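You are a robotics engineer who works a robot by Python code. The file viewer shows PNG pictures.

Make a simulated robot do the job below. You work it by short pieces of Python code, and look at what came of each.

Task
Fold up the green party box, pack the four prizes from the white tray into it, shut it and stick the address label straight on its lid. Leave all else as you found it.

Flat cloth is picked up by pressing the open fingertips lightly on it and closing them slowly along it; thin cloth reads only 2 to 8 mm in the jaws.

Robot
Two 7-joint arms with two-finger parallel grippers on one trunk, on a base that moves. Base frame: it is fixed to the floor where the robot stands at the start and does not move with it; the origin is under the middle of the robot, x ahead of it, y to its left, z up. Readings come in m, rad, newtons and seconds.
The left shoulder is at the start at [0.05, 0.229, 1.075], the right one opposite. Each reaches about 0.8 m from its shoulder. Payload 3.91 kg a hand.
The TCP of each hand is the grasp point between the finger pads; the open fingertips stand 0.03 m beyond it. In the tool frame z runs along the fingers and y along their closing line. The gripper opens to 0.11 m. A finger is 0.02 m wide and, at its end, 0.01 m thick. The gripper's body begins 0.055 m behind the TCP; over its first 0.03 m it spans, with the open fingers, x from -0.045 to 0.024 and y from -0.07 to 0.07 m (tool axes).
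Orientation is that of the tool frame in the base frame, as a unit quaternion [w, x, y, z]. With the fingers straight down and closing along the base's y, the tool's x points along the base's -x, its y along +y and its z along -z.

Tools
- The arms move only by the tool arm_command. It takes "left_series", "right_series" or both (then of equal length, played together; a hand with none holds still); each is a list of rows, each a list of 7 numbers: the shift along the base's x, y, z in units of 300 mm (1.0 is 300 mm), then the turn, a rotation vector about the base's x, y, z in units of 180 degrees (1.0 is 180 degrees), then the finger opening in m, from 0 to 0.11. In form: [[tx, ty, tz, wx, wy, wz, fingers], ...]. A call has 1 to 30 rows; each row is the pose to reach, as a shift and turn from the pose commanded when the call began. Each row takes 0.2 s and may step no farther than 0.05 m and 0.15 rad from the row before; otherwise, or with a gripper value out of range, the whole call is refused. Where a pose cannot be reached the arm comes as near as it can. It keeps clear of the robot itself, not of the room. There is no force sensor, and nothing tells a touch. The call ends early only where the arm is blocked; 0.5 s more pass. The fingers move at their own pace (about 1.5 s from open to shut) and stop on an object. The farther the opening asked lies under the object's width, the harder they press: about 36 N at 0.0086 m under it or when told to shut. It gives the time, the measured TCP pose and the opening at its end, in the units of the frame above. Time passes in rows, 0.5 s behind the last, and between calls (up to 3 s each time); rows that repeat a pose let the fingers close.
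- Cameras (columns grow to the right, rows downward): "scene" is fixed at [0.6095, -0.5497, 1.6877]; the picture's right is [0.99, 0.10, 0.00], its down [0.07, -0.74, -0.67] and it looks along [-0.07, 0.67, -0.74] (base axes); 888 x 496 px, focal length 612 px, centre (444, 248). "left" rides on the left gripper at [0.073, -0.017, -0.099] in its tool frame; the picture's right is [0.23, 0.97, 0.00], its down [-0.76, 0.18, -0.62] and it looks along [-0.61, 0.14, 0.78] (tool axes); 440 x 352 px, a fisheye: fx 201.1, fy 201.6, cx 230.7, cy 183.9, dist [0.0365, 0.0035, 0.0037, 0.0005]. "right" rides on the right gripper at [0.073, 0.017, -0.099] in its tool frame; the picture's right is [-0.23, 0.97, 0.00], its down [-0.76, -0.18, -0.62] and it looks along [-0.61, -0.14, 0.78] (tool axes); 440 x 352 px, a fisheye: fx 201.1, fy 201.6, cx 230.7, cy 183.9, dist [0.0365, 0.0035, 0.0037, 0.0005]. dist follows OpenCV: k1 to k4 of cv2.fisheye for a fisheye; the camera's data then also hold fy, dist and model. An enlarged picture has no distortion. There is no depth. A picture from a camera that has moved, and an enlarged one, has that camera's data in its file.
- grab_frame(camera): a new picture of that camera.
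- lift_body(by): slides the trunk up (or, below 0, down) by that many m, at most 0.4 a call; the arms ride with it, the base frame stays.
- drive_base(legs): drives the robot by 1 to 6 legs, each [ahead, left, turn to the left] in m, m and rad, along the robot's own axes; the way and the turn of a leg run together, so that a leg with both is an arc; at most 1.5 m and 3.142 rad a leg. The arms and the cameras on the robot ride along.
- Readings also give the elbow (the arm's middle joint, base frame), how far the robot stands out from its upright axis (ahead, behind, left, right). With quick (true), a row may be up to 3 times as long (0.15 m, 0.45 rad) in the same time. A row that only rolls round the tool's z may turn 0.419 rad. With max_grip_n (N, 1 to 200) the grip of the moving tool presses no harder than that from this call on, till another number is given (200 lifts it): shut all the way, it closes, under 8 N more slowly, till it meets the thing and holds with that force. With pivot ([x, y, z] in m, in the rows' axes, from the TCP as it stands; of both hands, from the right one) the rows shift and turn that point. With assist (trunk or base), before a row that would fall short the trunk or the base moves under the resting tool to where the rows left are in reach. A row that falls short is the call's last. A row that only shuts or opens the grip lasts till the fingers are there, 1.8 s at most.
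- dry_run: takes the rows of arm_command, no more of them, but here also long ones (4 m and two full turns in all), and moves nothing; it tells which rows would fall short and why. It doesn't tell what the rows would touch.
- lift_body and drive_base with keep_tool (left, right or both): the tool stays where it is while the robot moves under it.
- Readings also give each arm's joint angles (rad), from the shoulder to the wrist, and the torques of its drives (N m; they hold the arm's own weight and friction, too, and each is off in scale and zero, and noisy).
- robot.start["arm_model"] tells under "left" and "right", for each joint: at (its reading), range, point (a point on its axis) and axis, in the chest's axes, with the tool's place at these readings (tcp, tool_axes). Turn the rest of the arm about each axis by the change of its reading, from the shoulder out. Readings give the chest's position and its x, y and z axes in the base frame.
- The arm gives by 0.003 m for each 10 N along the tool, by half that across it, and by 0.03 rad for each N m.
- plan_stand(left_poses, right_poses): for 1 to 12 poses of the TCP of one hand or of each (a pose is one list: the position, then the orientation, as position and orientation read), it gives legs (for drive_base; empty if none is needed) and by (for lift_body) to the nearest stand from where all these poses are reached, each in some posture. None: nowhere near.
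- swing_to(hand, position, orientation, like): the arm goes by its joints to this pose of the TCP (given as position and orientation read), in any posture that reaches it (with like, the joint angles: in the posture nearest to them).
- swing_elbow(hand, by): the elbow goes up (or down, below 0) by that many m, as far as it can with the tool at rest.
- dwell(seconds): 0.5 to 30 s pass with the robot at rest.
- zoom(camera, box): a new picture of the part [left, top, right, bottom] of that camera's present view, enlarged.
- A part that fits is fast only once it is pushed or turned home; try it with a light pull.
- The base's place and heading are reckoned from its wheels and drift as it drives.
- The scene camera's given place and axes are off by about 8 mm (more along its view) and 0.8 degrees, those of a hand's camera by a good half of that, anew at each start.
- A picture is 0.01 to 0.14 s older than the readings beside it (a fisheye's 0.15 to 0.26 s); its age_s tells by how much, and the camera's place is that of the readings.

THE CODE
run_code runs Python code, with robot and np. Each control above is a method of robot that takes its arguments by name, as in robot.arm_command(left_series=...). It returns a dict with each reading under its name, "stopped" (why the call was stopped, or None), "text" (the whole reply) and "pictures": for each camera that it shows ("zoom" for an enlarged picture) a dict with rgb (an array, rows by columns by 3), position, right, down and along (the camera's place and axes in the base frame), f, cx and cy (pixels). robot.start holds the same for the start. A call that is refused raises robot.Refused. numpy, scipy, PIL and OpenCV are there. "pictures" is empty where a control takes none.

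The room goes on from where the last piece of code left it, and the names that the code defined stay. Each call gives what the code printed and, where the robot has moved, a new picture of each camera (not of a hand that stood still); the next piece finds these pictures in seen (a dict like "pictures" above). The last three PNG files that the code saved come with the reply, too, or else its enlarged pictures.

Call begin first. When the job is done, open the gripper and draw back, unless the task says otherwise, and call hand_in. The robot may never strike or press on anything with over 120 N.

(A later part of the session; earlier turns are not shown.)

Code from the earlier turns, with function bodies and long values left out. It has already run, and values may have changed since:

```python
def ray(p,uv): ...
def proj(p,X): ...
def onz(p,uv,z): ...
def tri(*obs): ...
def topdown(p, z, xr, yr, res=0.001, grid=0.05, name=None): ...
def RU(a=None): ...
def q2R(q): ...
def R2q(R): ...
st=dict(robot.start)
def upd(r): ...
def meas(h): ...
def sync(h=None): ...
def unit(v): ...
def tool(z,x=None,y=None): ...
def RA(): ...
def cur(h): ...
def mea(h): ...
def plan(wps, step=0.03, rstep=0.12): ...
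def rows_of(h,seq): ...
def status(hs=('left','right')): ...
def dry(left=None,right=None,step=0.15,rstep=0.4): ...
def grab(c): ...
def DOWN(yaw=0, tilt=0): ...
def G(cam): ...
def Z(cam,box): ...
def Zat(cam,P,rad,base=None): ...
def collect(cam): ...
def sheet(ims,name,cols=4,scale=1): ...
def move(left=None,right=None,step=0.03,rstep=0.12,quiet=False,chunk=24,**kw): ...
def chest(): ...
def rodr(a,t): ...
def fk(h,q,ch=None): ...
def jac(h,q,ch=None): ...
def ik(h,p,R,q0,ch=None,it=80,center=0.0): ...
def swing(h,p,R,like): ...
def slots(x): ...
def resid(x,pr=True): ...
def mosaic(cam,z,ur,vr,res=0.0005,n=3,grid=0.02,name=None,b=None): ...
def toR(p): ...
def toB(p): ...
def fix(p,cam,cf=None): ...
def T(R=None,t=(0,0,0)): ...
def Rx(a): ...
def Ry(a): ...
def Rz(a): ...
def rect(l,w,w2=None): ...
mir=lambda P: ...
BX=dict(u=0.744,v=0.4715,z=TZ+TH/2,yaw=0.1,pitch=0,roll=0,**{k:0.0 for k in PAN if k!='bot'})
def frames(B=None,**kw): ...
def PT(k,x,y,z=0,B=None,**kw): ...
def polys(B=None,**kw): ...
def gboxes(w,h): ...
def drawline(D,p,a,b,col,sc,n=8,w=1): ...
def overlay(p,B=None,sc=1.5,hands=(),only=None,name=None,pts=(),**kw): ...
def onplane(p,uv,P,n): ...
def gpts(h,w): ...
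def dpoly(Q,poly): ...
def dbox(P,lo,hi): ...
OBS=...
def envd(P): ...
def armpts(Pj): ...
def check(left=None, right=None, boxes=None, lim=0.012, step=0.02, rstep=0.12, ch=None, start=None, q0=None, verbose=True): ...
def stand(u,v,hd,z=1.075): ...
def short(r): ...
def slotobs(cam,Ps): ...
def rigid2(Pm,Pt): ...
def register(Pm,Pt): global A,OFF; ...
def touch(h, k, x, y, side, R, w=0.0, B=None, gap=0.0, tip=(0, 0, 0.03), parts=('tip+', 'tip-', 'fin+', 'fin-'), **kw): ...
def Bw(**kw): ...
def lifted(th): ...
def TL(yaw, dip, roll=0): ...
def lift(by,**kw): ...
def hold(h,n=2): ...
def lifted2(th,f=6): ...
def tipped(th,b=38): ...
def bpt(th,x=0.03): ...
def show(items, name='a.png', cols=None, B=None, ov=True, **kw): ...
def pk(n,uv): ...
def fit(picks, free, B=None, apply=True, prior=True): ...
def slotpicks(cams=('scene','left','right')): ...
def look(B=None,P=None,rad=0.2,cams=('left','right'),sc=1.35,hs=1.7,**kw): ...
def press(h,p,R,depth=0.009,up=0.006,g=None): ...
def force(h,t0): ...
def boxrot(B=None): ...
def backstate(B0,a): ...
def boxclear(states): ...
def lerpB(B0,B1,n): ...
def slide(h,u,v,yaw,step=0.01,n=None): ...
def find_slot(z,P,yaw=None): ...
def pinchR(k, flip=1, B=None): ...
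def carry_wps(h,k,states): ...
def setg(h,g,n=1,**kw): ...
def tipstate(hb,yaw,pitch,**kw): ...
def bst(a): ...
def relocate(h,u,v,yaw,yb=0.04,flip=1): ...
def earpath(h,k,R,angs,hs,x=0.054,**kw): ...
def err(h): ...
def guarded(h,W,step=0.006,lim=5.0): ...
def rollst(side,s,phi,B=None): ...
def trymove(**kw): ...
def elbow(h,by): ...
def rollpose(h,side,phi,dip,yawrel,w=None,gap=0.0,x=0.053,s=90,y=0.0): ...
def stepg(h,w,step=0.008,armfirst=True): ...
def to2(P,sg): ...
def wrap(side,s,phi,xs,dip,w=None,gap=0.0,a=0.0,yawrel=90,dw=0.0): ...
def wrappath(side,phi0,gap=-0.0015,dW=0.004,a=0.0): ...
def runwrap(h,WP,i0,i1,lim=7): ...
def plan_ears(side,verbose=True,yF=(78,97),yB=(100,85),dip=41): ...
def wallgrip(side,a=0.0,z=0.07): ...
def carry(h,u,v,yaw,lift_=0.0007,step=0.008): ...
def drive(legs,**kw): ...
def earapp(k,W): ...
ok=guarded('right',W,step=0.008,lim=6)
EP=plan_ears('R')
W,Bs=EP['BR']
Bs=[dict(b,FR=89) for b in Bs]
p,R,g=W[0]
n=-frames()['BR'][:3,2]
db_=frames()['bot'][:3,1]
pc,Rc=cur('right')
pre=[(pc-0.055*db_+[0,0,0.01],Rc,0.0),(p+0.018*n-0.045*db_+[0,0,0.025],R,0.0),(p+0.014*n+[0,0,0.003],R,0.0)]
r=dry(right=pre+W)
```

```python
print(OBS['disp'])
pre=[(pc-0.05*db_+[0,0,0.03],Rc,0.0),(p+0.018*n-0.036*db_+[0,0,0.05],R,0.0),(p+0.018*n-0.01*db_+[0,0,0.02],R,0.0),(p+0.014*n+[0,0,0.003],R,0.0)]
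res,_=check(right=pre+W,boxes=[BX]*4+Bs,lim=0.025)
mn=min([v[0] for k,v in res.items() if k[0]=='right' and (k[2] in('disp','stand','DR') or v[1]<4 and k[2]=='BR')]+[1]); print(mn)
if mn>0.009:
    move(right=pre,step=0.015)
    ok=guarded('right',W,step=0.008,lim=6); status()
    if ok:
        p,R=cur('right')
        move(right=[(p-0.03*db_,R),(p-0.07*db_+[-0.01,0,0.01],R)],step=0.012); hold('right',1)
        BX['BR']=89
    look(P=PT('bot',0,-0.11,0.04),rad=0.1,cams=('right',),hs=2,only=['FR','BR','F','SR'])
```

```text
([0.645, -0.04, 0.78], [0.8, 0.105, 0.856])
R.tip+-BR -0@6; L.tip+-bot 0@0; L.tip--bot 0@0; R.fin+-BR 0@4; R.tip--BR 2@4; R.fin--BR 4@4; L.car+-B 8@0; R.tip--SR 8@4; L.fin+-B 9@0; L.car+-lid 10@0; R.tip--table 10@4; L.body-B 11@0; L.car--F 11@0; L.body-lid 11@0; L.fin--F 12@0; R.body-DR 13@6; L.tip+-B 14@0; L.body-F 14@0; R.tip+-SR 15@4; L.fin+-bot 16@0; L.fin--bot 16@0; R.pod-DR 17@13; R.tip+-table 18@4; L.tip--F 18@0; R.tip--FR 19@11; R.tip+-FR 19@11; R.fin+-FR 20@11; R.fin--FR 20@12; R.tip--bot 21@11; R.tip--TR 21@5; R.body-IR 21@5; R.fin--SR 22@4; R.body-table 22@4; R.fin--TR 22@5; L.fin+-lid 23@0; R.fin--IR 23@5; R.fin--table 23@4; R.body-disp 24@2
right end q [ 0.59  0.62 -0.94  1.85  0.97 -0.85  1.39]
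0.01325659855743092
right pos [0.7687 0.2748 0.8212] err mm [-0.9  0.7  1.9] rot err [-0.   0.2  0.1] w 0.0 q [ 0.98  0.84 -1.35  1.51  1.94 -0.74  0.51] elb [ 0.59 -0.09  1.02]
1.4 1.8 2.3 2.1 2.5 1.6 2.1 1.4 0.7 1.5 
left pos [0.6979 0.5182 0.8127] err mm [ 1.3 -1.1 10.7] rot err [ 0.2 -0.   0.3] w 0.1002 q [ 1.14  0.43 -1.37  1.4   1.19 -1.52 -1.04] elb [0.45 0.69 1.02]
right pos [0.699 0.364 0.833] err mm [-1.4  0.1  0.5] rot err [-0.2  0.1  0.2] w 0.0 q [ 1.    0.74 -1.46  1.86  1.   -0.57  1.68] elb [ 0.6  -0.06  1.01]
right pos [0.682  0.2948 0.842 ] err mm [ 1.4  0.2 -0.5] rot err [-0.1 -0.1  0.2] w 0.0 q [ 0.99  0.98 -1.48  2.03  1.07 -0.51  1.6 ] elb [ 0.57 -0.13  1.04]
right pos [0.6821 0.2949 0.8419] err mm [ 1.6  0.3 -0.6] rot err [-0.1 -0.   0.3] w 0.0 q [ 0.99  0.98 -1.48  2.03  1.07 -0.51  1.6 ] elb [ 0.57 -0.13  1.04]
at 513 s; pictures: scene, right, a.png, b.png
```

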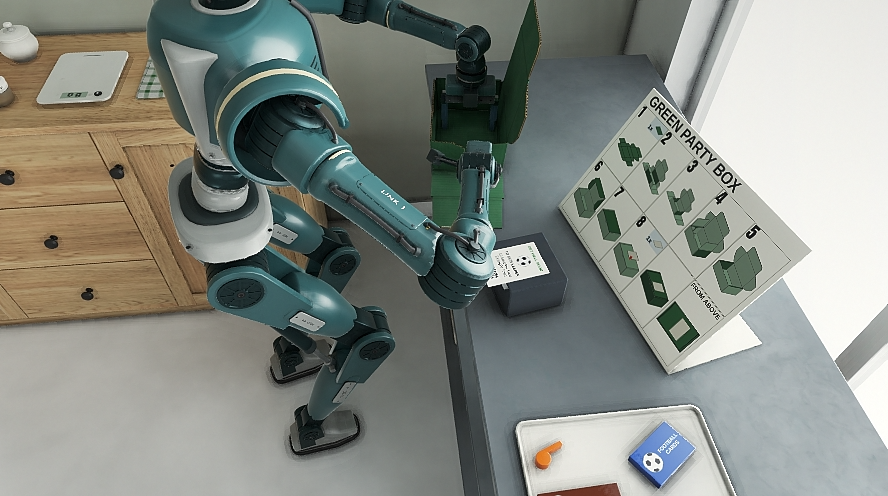

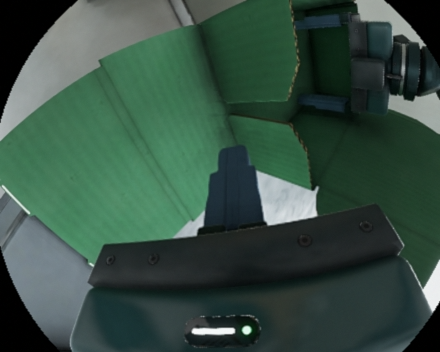

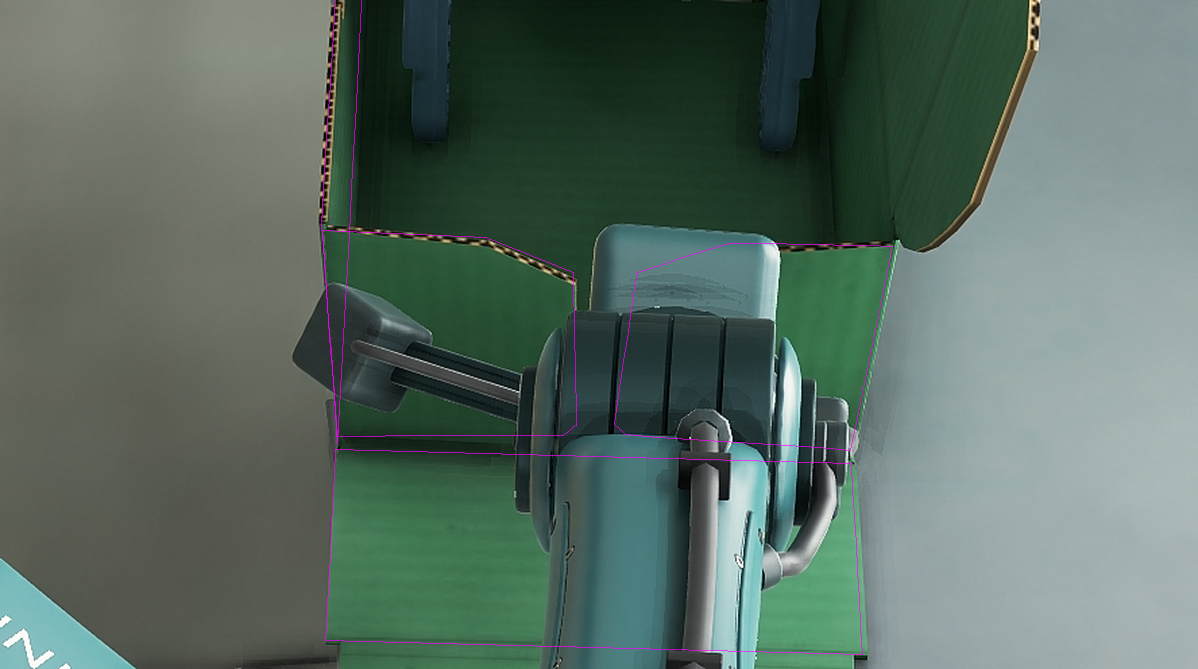

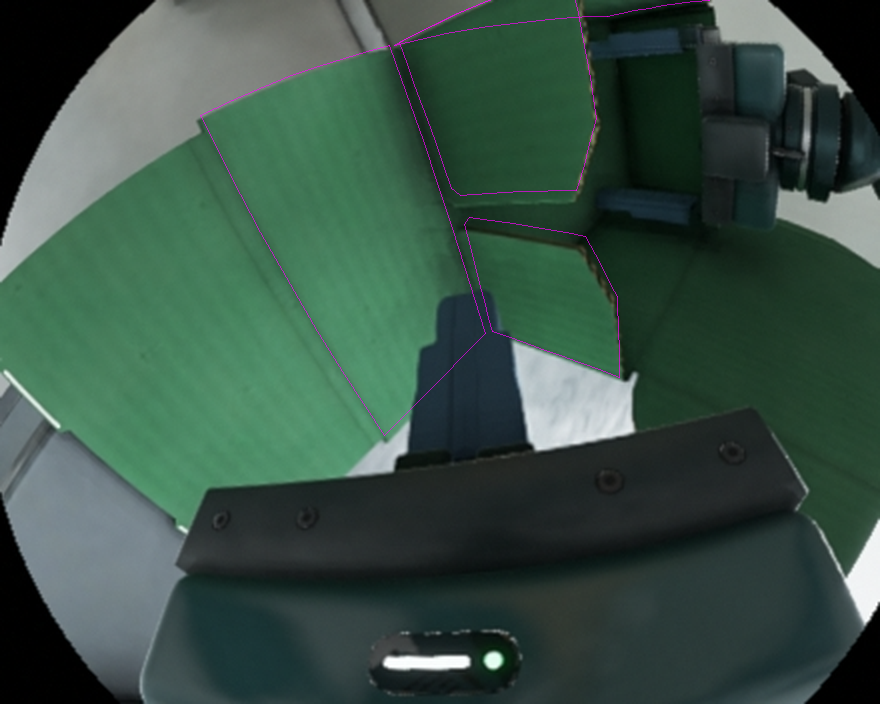

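```python
BX.update(FR=87,BR=86); yw=BX['yaw']; da_=frames()['bot'][:3,0]; db_=frames()['bot'][:3,1]
sF=1 if PT('SR',0.05,0.07)[0]<PT('SR',0.05,-0.07)[0] else -1
W=[];Bs=[]
for s in [0,10,20,30,45,60,75,84,90]:
    R=TL(yw+30+30*s/90,28-8*s/90,0); B=Bw(SR=s,FR=max(87,s),BR=max(86,s)); y=sF*np.interp(s,[0,30,90],[0.061,0.056,0.04])
    W.append((touch('right','SR',0.058,y,-1,R,B=B),R,0.0)); Bs.append(B)
p,R,g=W[0]; f=R.apply([0,0,1]); pc,Rc=cur('right')
pre=[(np.array([0.56,0.30,0.845]),Rc,0.0),(p-0.045*da_+[0,0,0.04],R,0.0),(p-0.04*da_+[0,0,-0.005],R,0.0),(p+[0,0,-0.005],R,0.0)]
print([np.round(w[0],3) for w in pre+W])
check(right=pre+W,boxes=[BX]*4+Bs,lim=0.02); r=dry(right=pre+W)
```

```text
[array([0.56 , 0.3  , 0.845]), array([0.534, 0.31 , 0.802]), array([0.539, 0.31 , 0.757]), array([0.579, 0.304, 0.757]), array([0.579, 0.304, 0.762]), array([0.58 , 0.298, 0.777]), array([0.582, 0.295, 0.79 ]), array([0.585, 0.295, 0.804]), array([0.591, 0.302, 0.823]), array([0.598, 0.31 , 0.836]), array([0.606, 0.322, 0.845]), array([0.611, 0.331, 0.849]), array([0.614, 0.337, 0.85 ])]
R.fin+-SR -0@8; R.tip+-SR -0@11; L.tip+-bot 0@0; L.tip--bot 0@0; R.fin+-TR 1@5; R.body-IR 2@8; R.fin+-IR 2@5; R.tip+-FR 3@12; R.tip--SR 3@12; R.tip--FR 5@12; R.tip+-TR 7@8; L.car+-B 8@0; L.fin+-B 9@0; R.tip+-table 9@5; L.car+-lid 10@0; L.body-B 11@0; L.car--F 11@0; R.tip--table 11@6; L.body-lid 11@0; R.tip+-IR 12@8; L.fin--F 12@0; R.pod-IR 13@7; R.fin--SR 14@8; L.tip+-B 14@0; L.body-F 14@0; L.fin+-bot 16@0; L.fin--bot 16@0; R.fin--TR 16@5; R.fin--IR 16@5; R.car+-IR 16@8; R.tip--TR 17@8; L.tip--F 18@0; R.tip--IR 20@5
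right end q [-0.21  0.39 -0.58  2.24  0.07 -0.63  1.71]
right hand would fall short: row 4, 5 (row 4: the arm would meet the robot's body; short by 0.011 m and 0.209 rad; another posture of the arm reaches the last pose; with assist the robot looks for a place from which the rows are in reach)
at 513 s; pictures: scene
```

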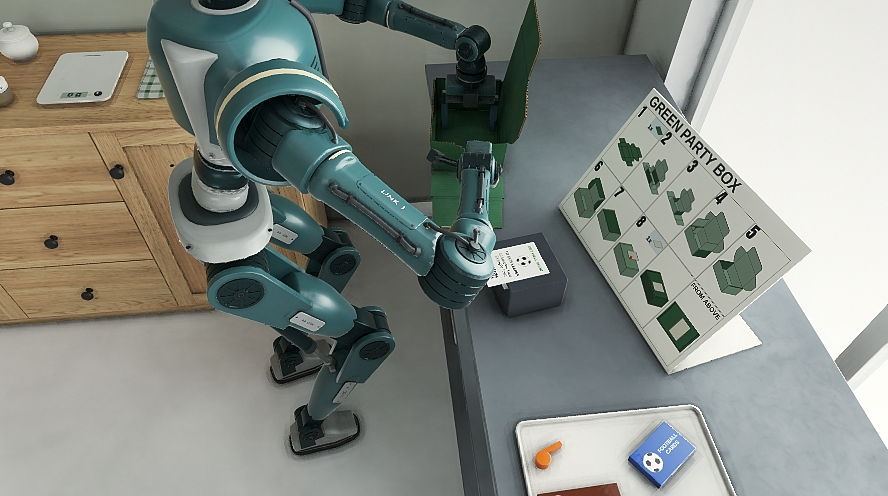

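```python
def liftplan(h0,h1,d0,d1,ys=(0.061,0.060,0.05),x=0.058):
    W=[];Bs=[]
    for s in [0,10,20,30,45,60,75,84,90]:
        R=TL(yw+np.interp(s,[0,45,90],[h0,h0,h1]),np.interp(s,[0,90],[d0,d1]),0); B=Bw(SR=s,FR=max(87,s),BR=max(86,s)); y=sF*np.interp(s,[0,50,90],ys)
        W.append((touch('right','SR',x,y,-1,R,B=B),R,0.0)); Bs.append(B)
    p,R,g=W[0]
    pre=[(np.array([0.565,0.30,0.84]),cur('right')[1],0.0),(p-0.034*da_+[0,0,0.04],R,0.0),(p-0.032*da_+[0,0,-0.004],R,0.0),(p+[0,0,-0.004],R,0.0)]
    return pre,W,Bs
for a in [(45,60,22,18),(52,60,18,15),(40,60,22,18)]:
    pre,W,Bs=liftplan(*a); print(a)
    res,_=check(right=pre+W,boxes=[BX]*4+Bs,lim=0.015,verbose=False); print({k[1:]:(round(v[0]*1000),v[1]) for k,v in res.items() if k[0]=='right'}); r=dry(right=pre+W)
```

```text
(45, 60, 22, 18)
{('tip-', 'SR'): (3, 12), ('tip+', 'SR'): (0, 9), ('fin+', 'SR'): (0, 6), ('fin+', 'TR'): (-1, 4), ('fin+', 'IR'): (0, 5), ('tip+', 'table'): (9, 3), ('tip+', 'TR'): (7, 7), ('tip-', 'table'): (12, 3), ('tip+', 'IR'): (10, 6), ('fin-', 'TR'): (14, 4), ('fin-', 'IR'): (14, 4), ('pod', 'IR'): (10, 6), ('fin-', 'SR'): (15, 7), ('body', 'IR'): (12, 8), ('tip+', 'FR'): (3, 12), ('tip-', 'FR'): (5, 12)}
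right hand would fall short: row 3, 4 (row 3: the arm would meet the robot's body; short by 0.006 m and 0.105 rad; another posture of the arm reaches the last pose; with assist the robot looks for a place from which the rows are in reach)
(52, 60, 18, 15)
{('tip-', 'SR'): (2, 12), ('tip+', 'SR'): (0, 11), ('tip+', 'TR'): (7, 7), ('fin+', 'SR'): (0, 5), ('fin+', 'TR'): (-1, 4), ('fin+', 'IR'): (-1, 4), ('tip+', 'table'): (9, 3), ('tip+', 'IR'): (9, 5), ('tip-', 'table'): (12, 3), ('pod', 'IR'): (2, 6), ('fin-', 'TR'): (15, 4), ('fin-', 'IR'): (13, 4), ('car+', 'IR'): (15, 6), ('body', 'IR'): (7, 8), ('fin-', 'SR'): (15, 7), ('tip+', 'FR'): (3, 12), ('tip-', 'FR'): (5, 12)}
right hand would fall short: row 3, 4 (row 3: the arm would meet the robot's body; short by 0.003 m and 0.052 rad; another posture of the arm reaches the last pose; with assist the robot looks for a place from which the rows are in reach)
(40, 60, 22, 18)
{('tip-', 'SR'): (3, 12), ('tip+', 'SR'): (0, 10), ('fin+', 'SR'): (0, 7), ('fin+', 'TR'): (1, 5), ('tip+', 'table'): (10, 3), ('tip+', 'TR'): (8, 7), ('fin+', 'IR'): (1, 5), ('tip-', 'table'): (13, 3), ('tip+', 'IR'): (10, 6), ('fin-', 'SR'): (15, 7), ('tip+', 'FR'): (2, 12), ('tip-', 'FR'): (5, 12)}
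right hand would fall short: row 4, 5 (row 4: the arm would meet the robot's body; short by 0.005 m and 0.087 rad; another posture of the arm reaches the last pose; with assist the robot looks for a place from which the rows are in reach)
at 513 s; pictures: scene
```

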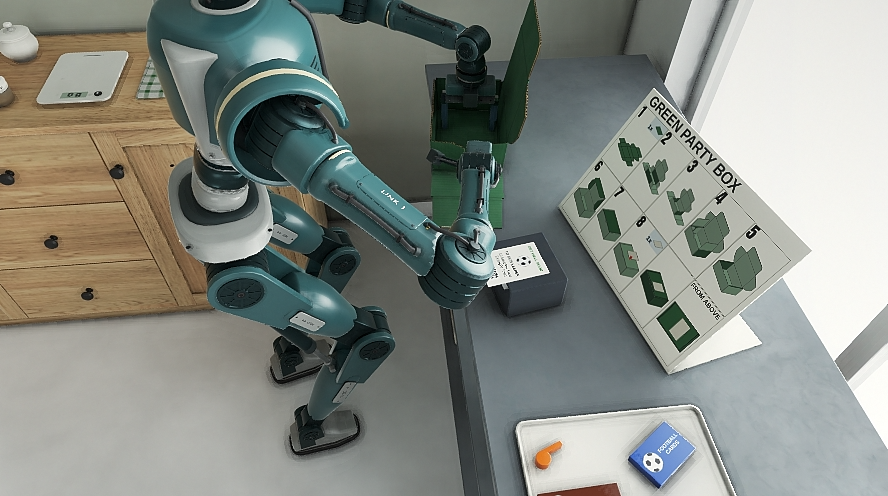

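```python
def liftplan2(h0,h1,d0,d1,ys=(0.056,0.056,0.045),x=0.03):
    W=[];Bs=[]
    for s in [0,8,16,24,33,45,56,67,77,85,90]:
        R=TL(yw+np.interp(s,[0,45,90],[h0,h0,h1]),np.interp(s,[0,90],[d0,d1]),0); B=Bw(SR=s,TR=min(4,s/8),IR=min(4,s/8),FR=max(87,s),BR=max(86,s)); y=sF*np.interp(s,[0,50,90],ys)
        W.append((touch('right','IR',x,y,-1,R,B=B),R,0.0)); Bs.append(B)
    p,R,g=W[0]
    pre=[(np.array([0.565,0.27,0.84]),cur('right')[1],0.0),(p-0.034*da_+[0,0,0.04],R,0.0),(p-0.032*da_+[0,0,-0.004],R,0.0),(p+[0,0,-0.004],R,0.0)]
    return pre,W,Bs
for a in [(45,60,22,18),(52,62,20,18)]:
    pre,W,Bs=liftplan2(*a); print(a)
    res,_=check(right=pre+W,boxes=[BX]*4+Bs,lim=0.015,verbose=False); print({k[1:]:(round(v[0]*1000),v[1]) for k,v in res.items() if k[0]=='right'}); r=dry(right=pre+W)
```

```text
(45, 60, 22, 18)
{('tip-', 'IR'): (1, 14), ('tip+', 'IR'): (0, 9), ('fin+', 'IR'): (0, 5), ('tip+', 'table'): (13, 3), ('fin-', 'IR'): (15, 4)}
right hand would fall short: row 3, 4 (row 3: the arm would meet the robot's body; short by 0.008 m and 0.105 rad; another posture of the arm reaches the last pose; with assist the robot looks for a place from which the rows are in reach)
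(52, 62, 20, 18)
{('tip-', 'IR'): (1, 14), ('tip+', 'IR'): (0, 9), ('fin+', 'IR'): (0, 7), ('tip+', 'table'): (13, 3), ('car+', 'IR'): (13, 3), ('fin-', 'IR'): (15, 4)}
every row is in reach
at 513 s; pictures: scene
```

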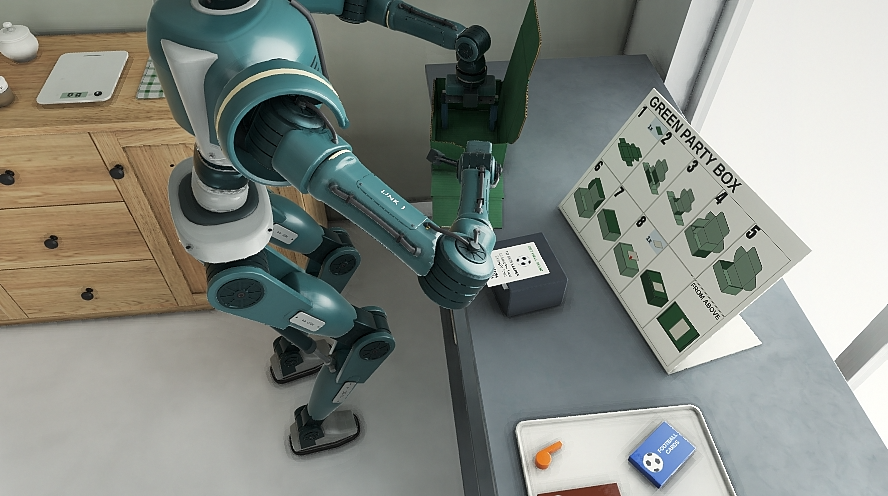

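```python
move(right=pre[:3],step=0.02); move(right=pre[3:],step=0.008)
ok=guarded('right',W[:6],step=0.008,lim=6); BX.update(Bs[5]); status()
look(P=PT('bot',0,-0.15,0.06),rad=0.12,cams=('right',),hs=2,only=['FR','BR','F','SR','IR'])
```

```text
right pos [0.5477 0.2381 0.7559] err mm [-0.1  0.8  1.1] rot err [ 0.1 -0.1  0.1] w 0.0 q [-0.6   0.58 -0.53  2.12 -1.05 -0.25  2.8 ] elb [ 0.27 -0.13  0.92]
right pos [0.5788 0.2336 0.7574] err mm [-0.7  0.9  2.6] rot err [ 0.1 -0.1  0.1] w 0.0 q [-0.52  0.61 -0.5   2.1  -0.85 -0.24  2.68] elb [ 0.29 -0.13  0.91]
0.6 1.7 1.6 2.2 1.4 0.9 
left pos [0.698  0.5182 0.8127] err mm [ 1.4 -1.1 10.7] rot err [ 0.2 -0.   0.3] w 0.1002 q [ 1.14  0.43 -1.37  1.4   1.18 -1.52 -1.05] elb [0.45 0.69 1.02]
right pos [0.5827 0.2603 0.8705] err mm [-0.5  0.7  0.2] rot err [-0.3  0.1 -0.1] w 0.0 q [-0.32  0.76 -0.66  2.46 -0.47 -0.66  2.42] elb [ 0.35 -0.15  0.92]
at 525 s; pictures: scene, right, a.png, b.png
```

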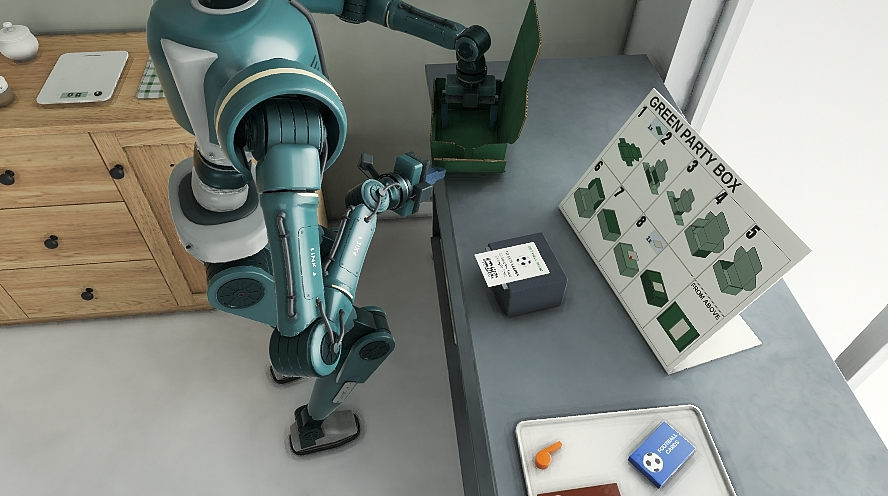

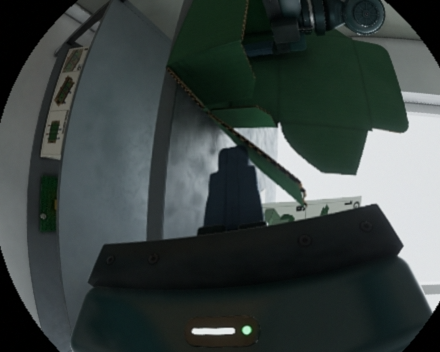

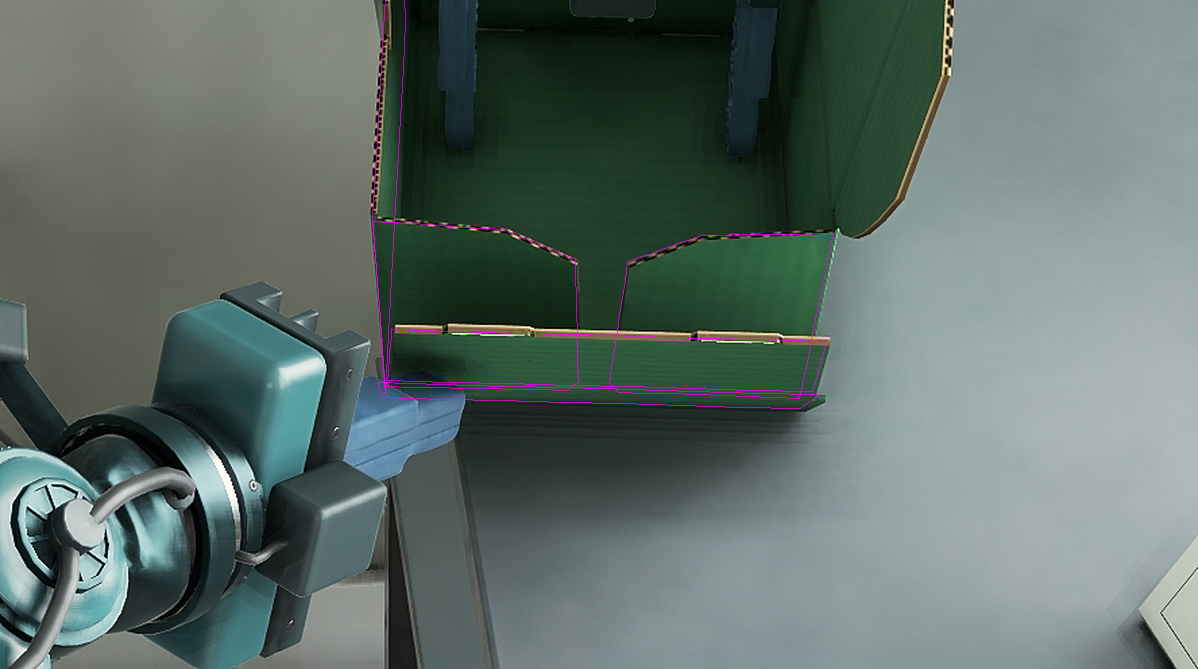

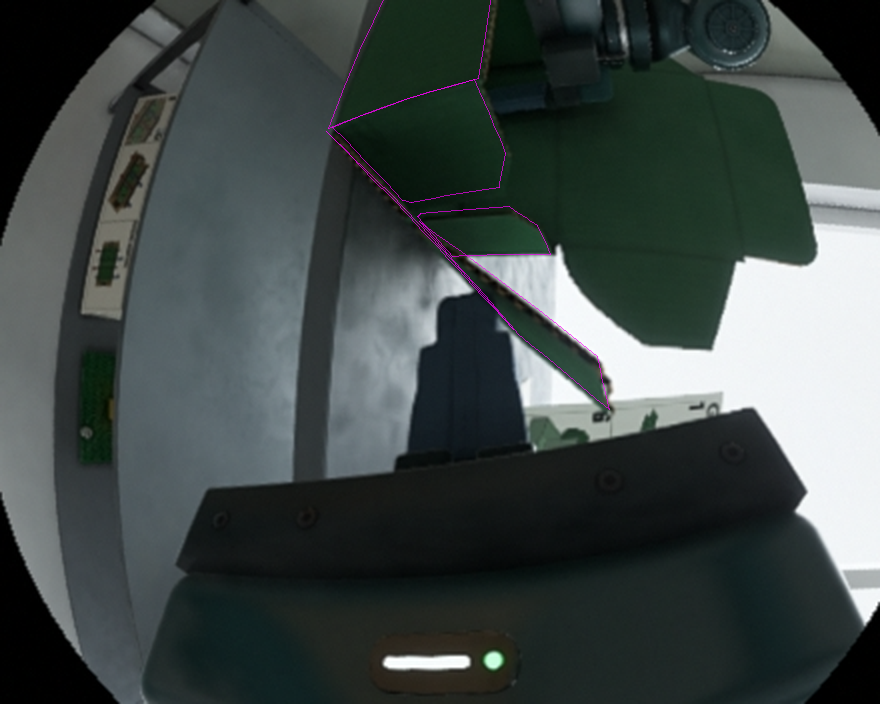

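```python
def wrappath2(side,phi0,phi1=161,gap=-0.0015,dW=0.004,a=0.0):
    P=[40,60,87,100,112,124,135,146,157,168,180]
    dipf=lambda ph:np.interp(ph,P,[25,35,49,57,64,71,78,85,90,90,90]); xsf=lambda ph:np.interp(ph,P,[.049,.047,.045,.046,.046,.046,.045,.043,.040,.038,.038])
    out=[wrap(side,90,phi0,xsf(phi0),dipf(phi0),None,gap,a)]; last=out[-1][0][2]; lp=phi0
    for ph in np.arange(phi0,phi1,0.25):
        r=wrap(side,90,ph,xsf(ph),dipf(ph),None,gap,a)
        if last-r[0][2]>=dW-0.0003: out.append(r); last=r[0][2]; lp=ph
        elif ph-lp>=7 and last-r[0][2]<0.0025: out.append(wrap(side,90,ph,xsf(ph),dipf(ph),last,gap,a)); lp=ph
    return out
WPR=wrappath2('R',42)
for i,(w,B,info) in enumerate(WPR): print(i,round(B['TR']*2,1),round(w[2],4),info,np.round(to2(w[0],-1),4))
w0=WPR[0][0][2]
W=[];Bs=[]
for s,ph,hd,dp,x,y,w in [(54,8,58,20,.032,.048,0),(62,9,66,21,.036,.036,0),(70,10,74,22,.04,.024,0),(77,11,82,23,.044,.012,0),(83,12,90,24,.048,0,0),(87,13,90,25,.05,0,0.012),(89,15,90,25,.05,0,0.024),(90,17,90,25,.05,0,0.036),(90,20,90,25,.05,0,0.048),(90,23,90,25,.05,0,0.060),(90,26,90,25,.05,0,0.072),(90,30,90,25,.05,0,w0),(90,36,90,25,.05,0,w0)]:
    BX.update(FR=max(87,s),BR=max(86,s))
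    W.append(rollpose('right','R',ph,dp,hd,w=w,x=x,s=s,y=sF*y)); Bs.append(rollst('R',s,ph))
BX.update(FR=87,BR=86)
for w,B,i in WPR: B.update(FR=90,BR=90)
print([np.round(to2(w[0],-1),3) for w in W])
check(right=W+[w[0] for w in WPR],boxes=Bs+[w[1] for w in WPR],lim=0.015); r=dry(right=W[:5]+W[6::2]+[w[0] for w in WPR[::2]])
```

```text
0 42.0 0.0964 (0.0964, 0.061) [0.1243 0.1053]
1 46.8 0.0925 (0.0925, 0.058) [0.1229 0.1033]
2 52.5 0.0887 (0.0887, 0.0553) [0.1211 0.1012]
3 59.2 0.085 (0.085, 0.053) [0.119  0.0991]
4 66.8 0.0812 (0.0812, 0.0515) [0.1167 0.0969]
5 74.5 0.0774 (0.0774, 0.0503) [0.1145 0.0947]
6 82.0 0.0736 (0.0736, 0.0494) [0.1125 0.0925]
7 89.0 0.0699 (0.0699, 0.0488) [0.1108 0.0906]
8 95.0 0.0661 (0.0661, 0.0483) [0.1095 0.0893]
9 100.8 0.0623 (0.0623, 0.0477) [0.1084 0.0881]
10 107.0 0.0585 (0.0585, 0.0472) [0.1074 0.0864]
11 113.0 0.0547 (0.0547, 0.0467) [0.1067 0.0848]
12 118.8 0.051 (0.051, 0.0462) [0.1061 0.0834]
13 124.5 0.0472 (0.0472, 0.0457) [0.1057 0.0819]
14 131.0 0.0435 (0.0435, 0.0461) [0.105  0.0799]
15 137.5 0.0397 (0.0397, 0.0466) [0.1044 0.0776]
16 144.0 0.0359 (0.0359, 0.0473) [0.1039 0.0751]
17 149.8 0.0322 (0.0322, 0.0478) [0.1042 0.0729]
18 155.2 0.0284 (0.0284, 0.0482) [0.1047 0.0707]
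19 160.0 0.0246 (0.0246, 0.0476) [0.1062 0.0695]
[array([0.221, 0.105]), array([0.208, 0.12 ]), array([0.191, 0.133]), array([0.174, 0.143]), array([0.157, 0.149]), array([0.147, 0.147]), array([0.143, 0.141]), array([0.14 , 0.134]), array([0.14 , 0.128]), array([0.139, 0.122]), array([0.139, 0.115]), array([0.14 , 0.102]), array([0.136, 0.1  ])]
R.tip--SR -1@25; R.fin--SR -1@31; R.fin--TR -1@31; R.tip+-IR -0@1; L.tip+-bot 0@0; L.tip--bot 0@0; R.tip--FR 1@31; R.tip--BR 1@31; R.fin--BR 1@31; R.fin--FR 1@31; R.tip--IR 3@4; R.tip--TR 5@9; R.fin--IR 6@32; R.fin+-IR 8@0; L.car+-B 8@0; L.fin+-B 9@0; L.car+-lid 10@0; L.body-B 11@0; L.car--F 11@0; L.body-lid 11@0; L.fin--F 12@0; L.tip+-B 14@0; L.body-F 14@0; H.- 24@31
right end q [ 1.34  0.31 -1.6   1.59  1.35 -1.47  1.71]
every row is in reach
at 525 s; pictures: scene
```

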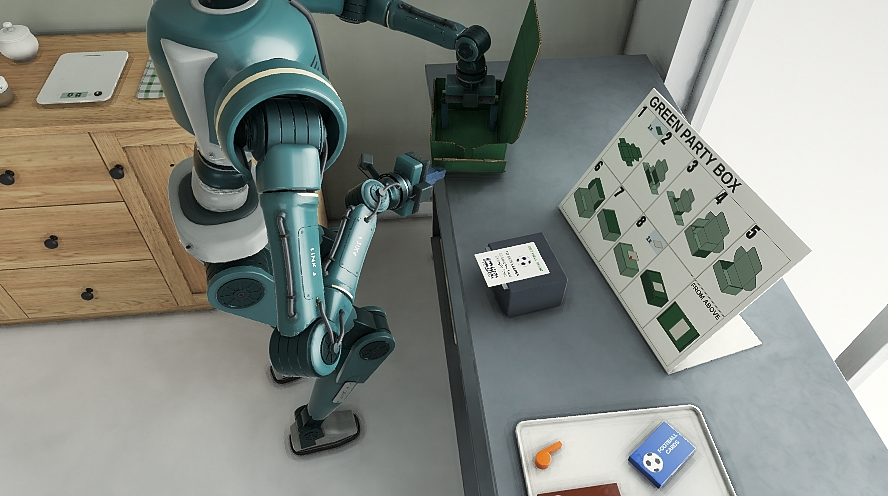

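```python
w0=WPR[2][0][2]; W=W[:11]; Bs=Bs[:11]
BX.update(FR=90,BR=90)
for s,ph,hd,dp,x,y,w in [(90,31,90,26,.051,0,0.081),(90,37,90,27,.052,0,w0),(90,45,90,29,.054,0,w0)]:
    W.append(rollpose('right','R',ph,dp,hd,w=w,x=x,s=s,y=0)); Bs.append(rollst('R',s,ph))
ok=guarded('right',W,step=0.008,lim=6)
if ok: ok=runwrap('right',WPR,2,4)
status(); look(P=PT('bot',0,-0.11,0.08),rad=0.12,cams=('right',),hs=2,only=['F','SR','IR','TR'])
```

```text
2.5 1.6 2.6 1.9 1.9 1.6 1.0 1.8 2.1 1.7 2.2 2.2 1.1 0.6 
2 1.3 0.0846 0.085 | 
left pos [0.6981 0.5181 0.8127] err mm [ 1.5 -1.1 10.7] rot err [ 0.2 -0.   0.3] w 0.1002 q [ 1.14  0.43 -1.37  1.4   1.19 -1.52 -1.05] elb [0.45 0.69 1.02]
right pos [0.6709 0.3619 0.8808] err mm [-1.2 -0.2  0.2] rot err [ 0.3 -0.2 -0.2] w 0.0846 q [ 1.03  0.83 -1.45  2.01  1.08 -0.5   1.63] elb [ 0.6  -0.08  1.03]
at 540 s; pictures: scene, right, a.png, b.png
```

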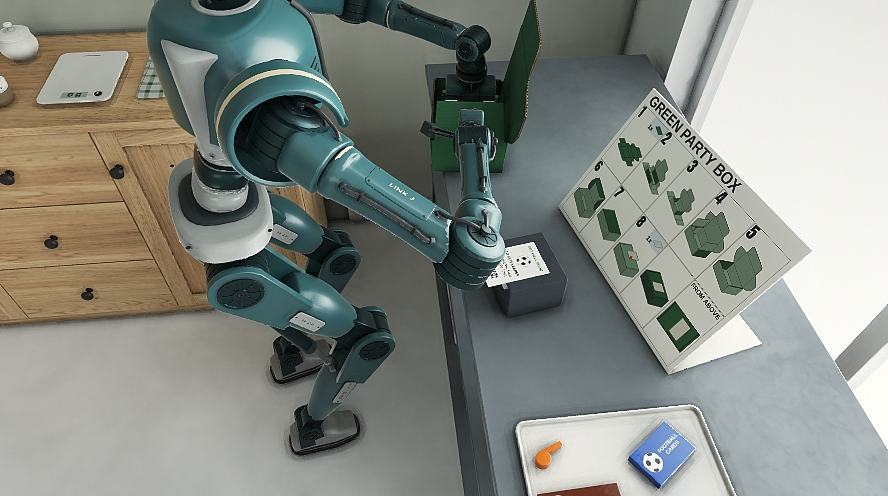

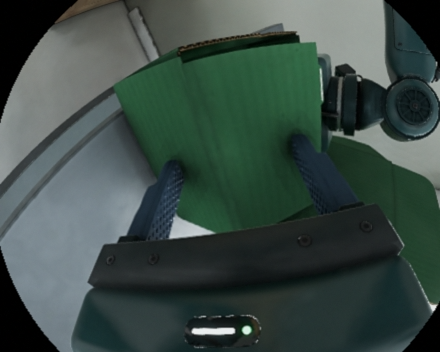

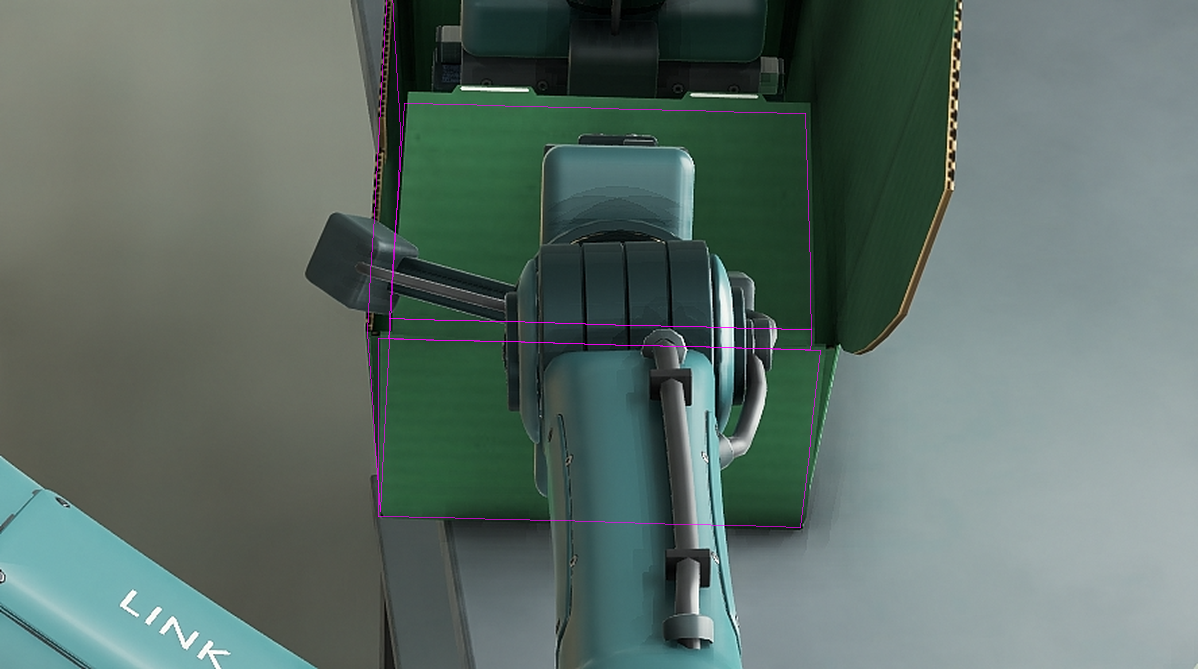

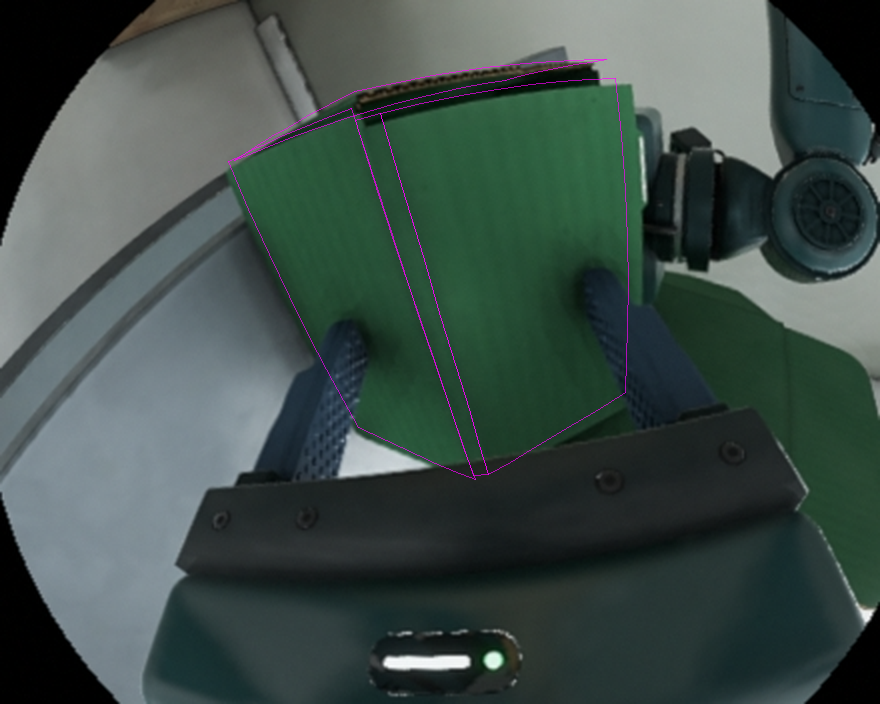

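```python
ok=runwrap('right',WPR,4,20)
status(); look(P=PT('bot',0,-0.11,0.08),rad=0.12,cams=('right',),hs=2,only=['F','SR','IR','TR'])
```

```text
4 0.9 0.0782 0.0774 | 6 2.9 0.0704 0.0699 | 8 1.7 0.061 0.0623 | 10 1.9 0.0548 0.0547 | 12 1.3 0.0476 0.0472 | 14 4.2 0.0404 0.0397 | 16 4.8 0.0328 0.0322 | 18 3.3 0.0253 0.0246 | 
left pos [0.6981 0.5182 0.8127] err mm [ 1.5 -1.  10.7] rot err [ 0.2 -0.   0.3] w 0.1002 q [ 1.14  0.43 -1.37  1.4   1.18 -1.52 -1.05] elb [0.45 0.69 1.02]
right pos [0.673  0.3744 0.8541] err mm [-0.9 -0.4  3.1] rot err [-0.2 -0.2 -0.2] w 0.0253 q [ 1.38  0.3  -1.64  1.58  1.38 -1.46  1.72] elb [0.65 0.08 1.09]
at 548 s; pictures: scene, right, a.png, b.png
```

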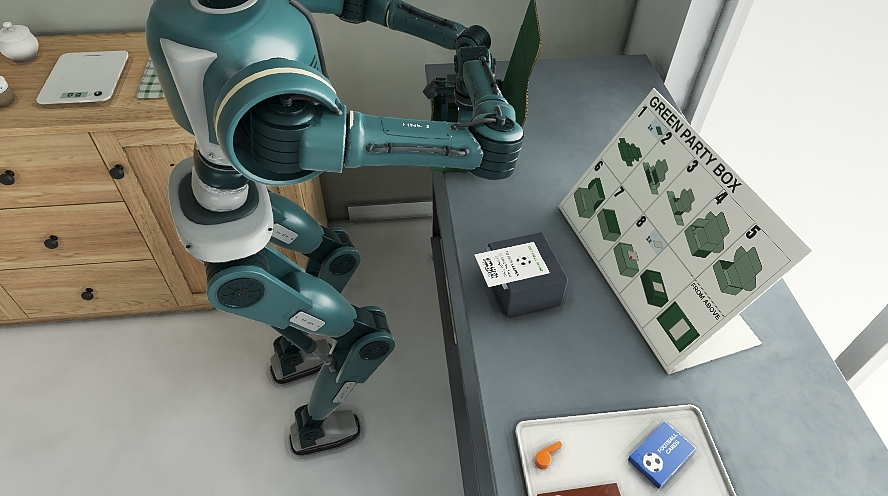

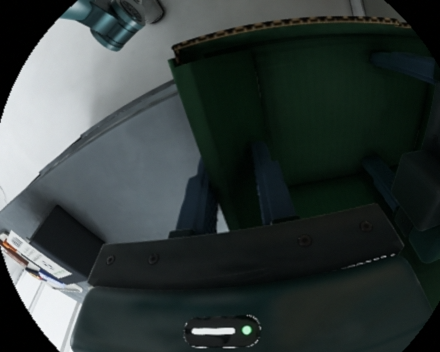

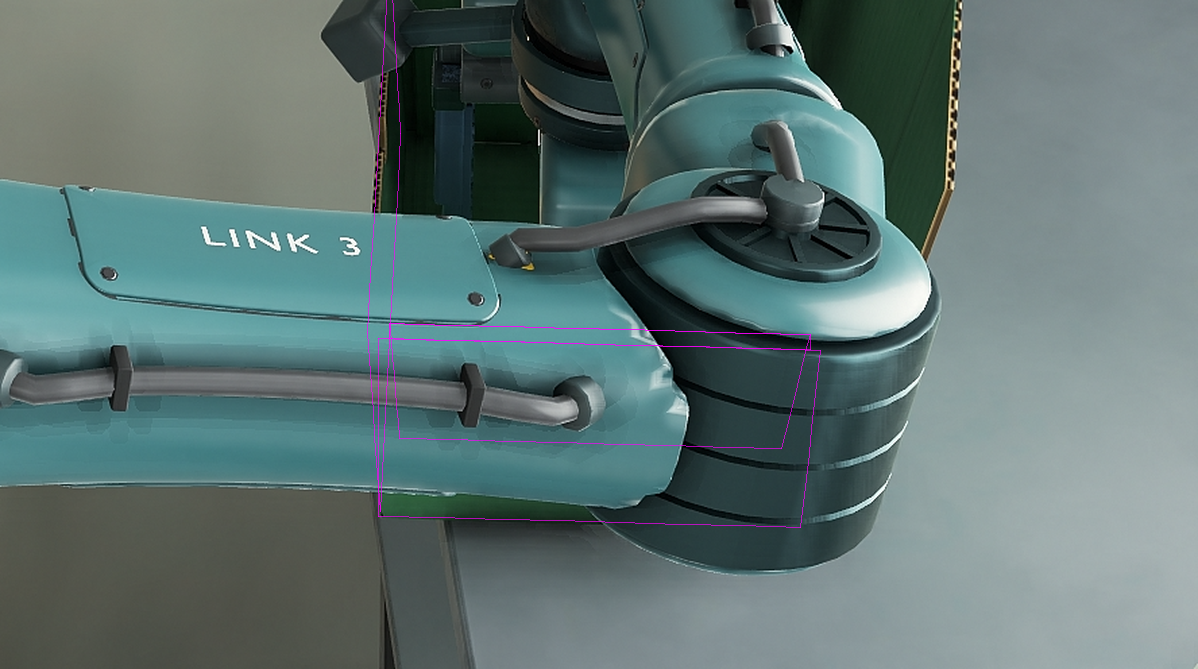

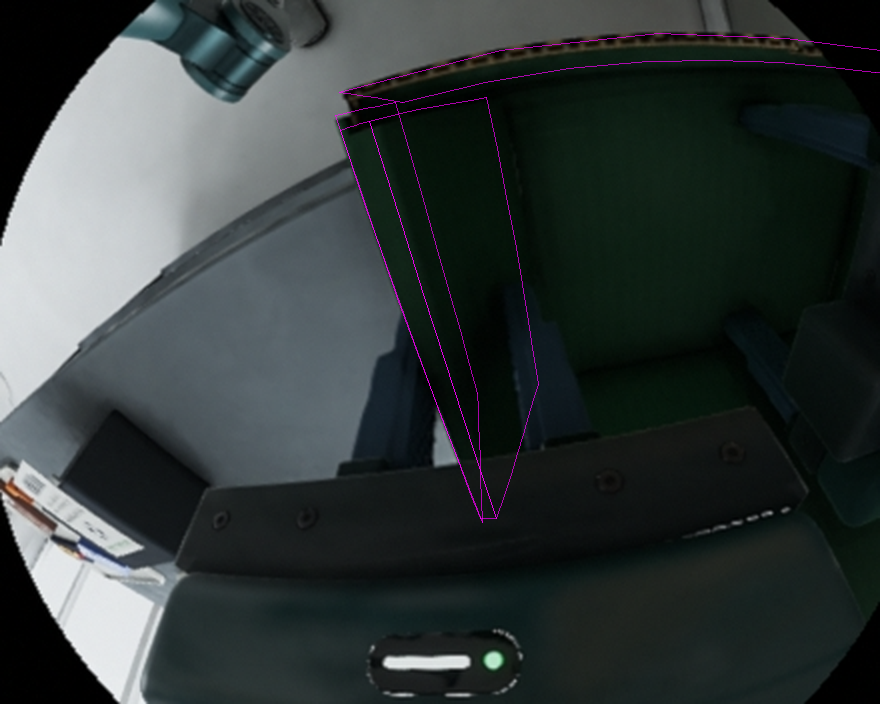

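```python
W=[]
for xs,w in [(0.031,0.0285),(0.024,0.0322),(0.017,0.036),(0.015,0.036)]:
    wp,B,info=wrap('R',90,160,xs,90,w,-0.001); W+=[wp,wp]
move(right=W,step=0.008)
for w in [0.032,0.028,0.024,0.020,0.016,0.012,0.008,0.004,0.0]:
    wm=st['right_grip_width']
    wq=wrap('R',90,160,0.015,90,max(w,wm-0.005,0.010),-0.0007)[0]
    move(right=[(wq[0],wq[1],w)]*3,step=0.008,quiet=True); print(w,st['right_grip_width'],round(err('right'),1))
status()
show([(Zat('right',PT('bot',-0.04,-0.11,0.02),0.06),1.3),(G('right'),2)],'b.png',ov=False)
```

```text
right pos [0.6747 0.3812 0.8295] err mm [0.  1.2 3. ] rot err [-0.3 -0.2 -0.3] w 0.0368 q [ 1.33  0.27 -1.66  1.53  1.34 -1.42  1.71] elb [0.65 0.09 1.07]
0.032 0.0324 1.6
0.028 0.03 2.5
0.024 0.0271 3.2
0.02 0.0246 2.4
0.016 0.0215 3.0
0.012 0.0193 3.8
0.008 0.0153 3.1
0.004 0.0088 4.5
0.0 0.0088 4.5
left pos [0.6975 0.5185 0.8135] err mm [ 0.8 -0.8 11.5] rot err [ 0.2 -0.1  0.3] w 0.1002 q [ 1.14  0.43 -1.37  1.4   1.18 -1.52 -1.05] elb [0.45 0.69 1.02]
right pos [0.6719 0.3663 0.8309] err mm [-0.9 -0.5  4.4] rot err [-0.2 -0.2 -0.3] w 0.0088 q [ 1.33  0.32 -1.66  1.58  1.34 -1.42  1.72] elb [0.65 0.08 1.07]
at 557 s; pictures: scene, right, b.png
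```

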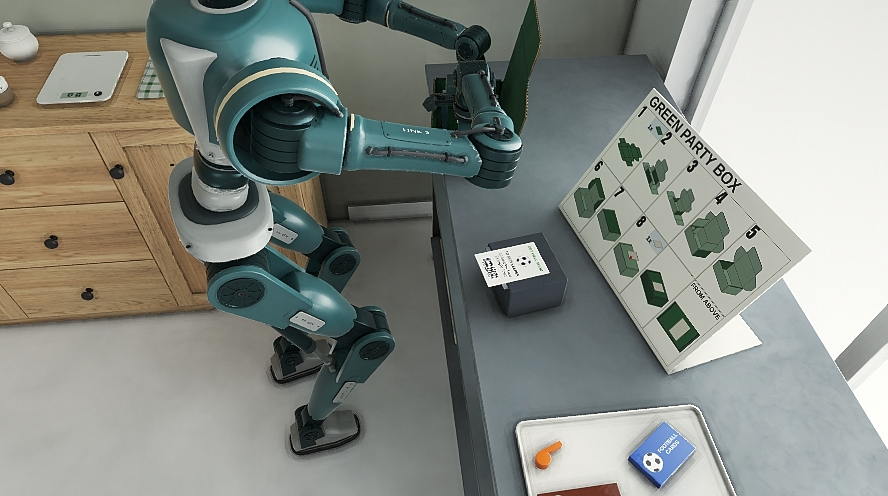

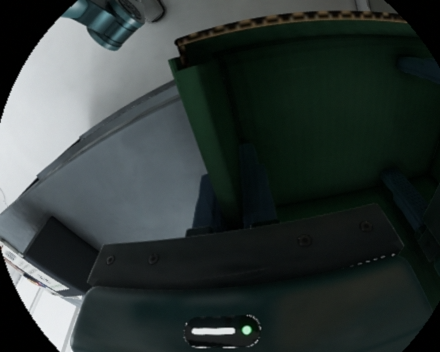

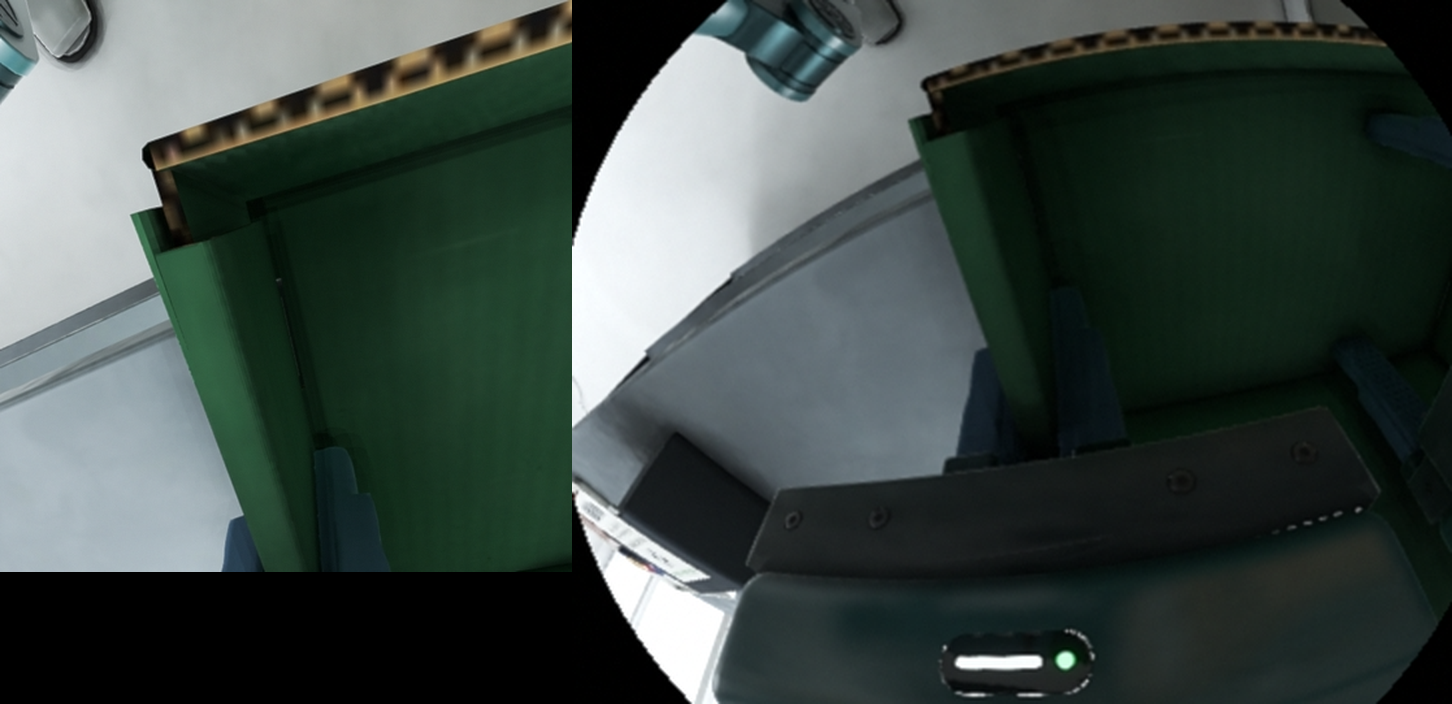

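```python
setg('right',0.035,2)
BX.update(SR=90,TR=90,IR=90,FR=90,BR=90)
p,R=cur('right'); move(right=[(p+[0,0,0.10],R)],step=0.015,quiet=True)
p,R=cur('left'); move(left=[(p+[0,0,0.02],R)],step=0.006,quiet=True)
move(left=[(p+[0,0,0.03],R,0.07),(p+[-0.01,0,0.13],R)],step=0.02,quiet=True)
move(right=[(np.array([0.56,0.25,0.95]),DOWN(0,10),0.07)],left=[(np.array([0.62,0.58,0.97]),DOWN(-30,10),0.07)],step=0.025); hold('right',1)
look(rad=0.16,ov=False)
```

```text
right pos [0.6732 0.3685 0.8261] err mm [ 0.4  1.7 -0.4] rot err [-0.  -0.2 -0.3] w 0.0345 q [ 1.32  0.32 -1.66  1.58  1.33 -1.41  1.72] elb [0.65 0.08 1.07]
left pos [0.6188 0.5807 0.9694] err mm [-1.2  0.7 -0.6] rot err [-0.2 -0.  -0.1] w 0.0702 q [ 1.2   0.85 -1.06  1.96  1.39 -1.7   0.21] elb [0.36 0.78 1.07]
right pos [0.5597 0.2507 0.9506] err mm [-0.3  0.7  0.6] rot err [-0.  -0.  -0.2] w 0.07 q [ 1.55  0.65 -1.58  2.42  1.39 -1.65  2.05] elb [ 0.65 -0.02  1.14]
right pos [0.5597 0.2507 0.9507] err mm [-0.3  0.7  0.7] rot err [-0.  -0.  -0.2] w 0.07 q [ 1.55  0.65 -1.58  2.42  1.39 -1.65  2.05] elb [ 0.65 -0.02  1.14]
at 567 s; pictures: scene, right, left, a.png, b.png
```

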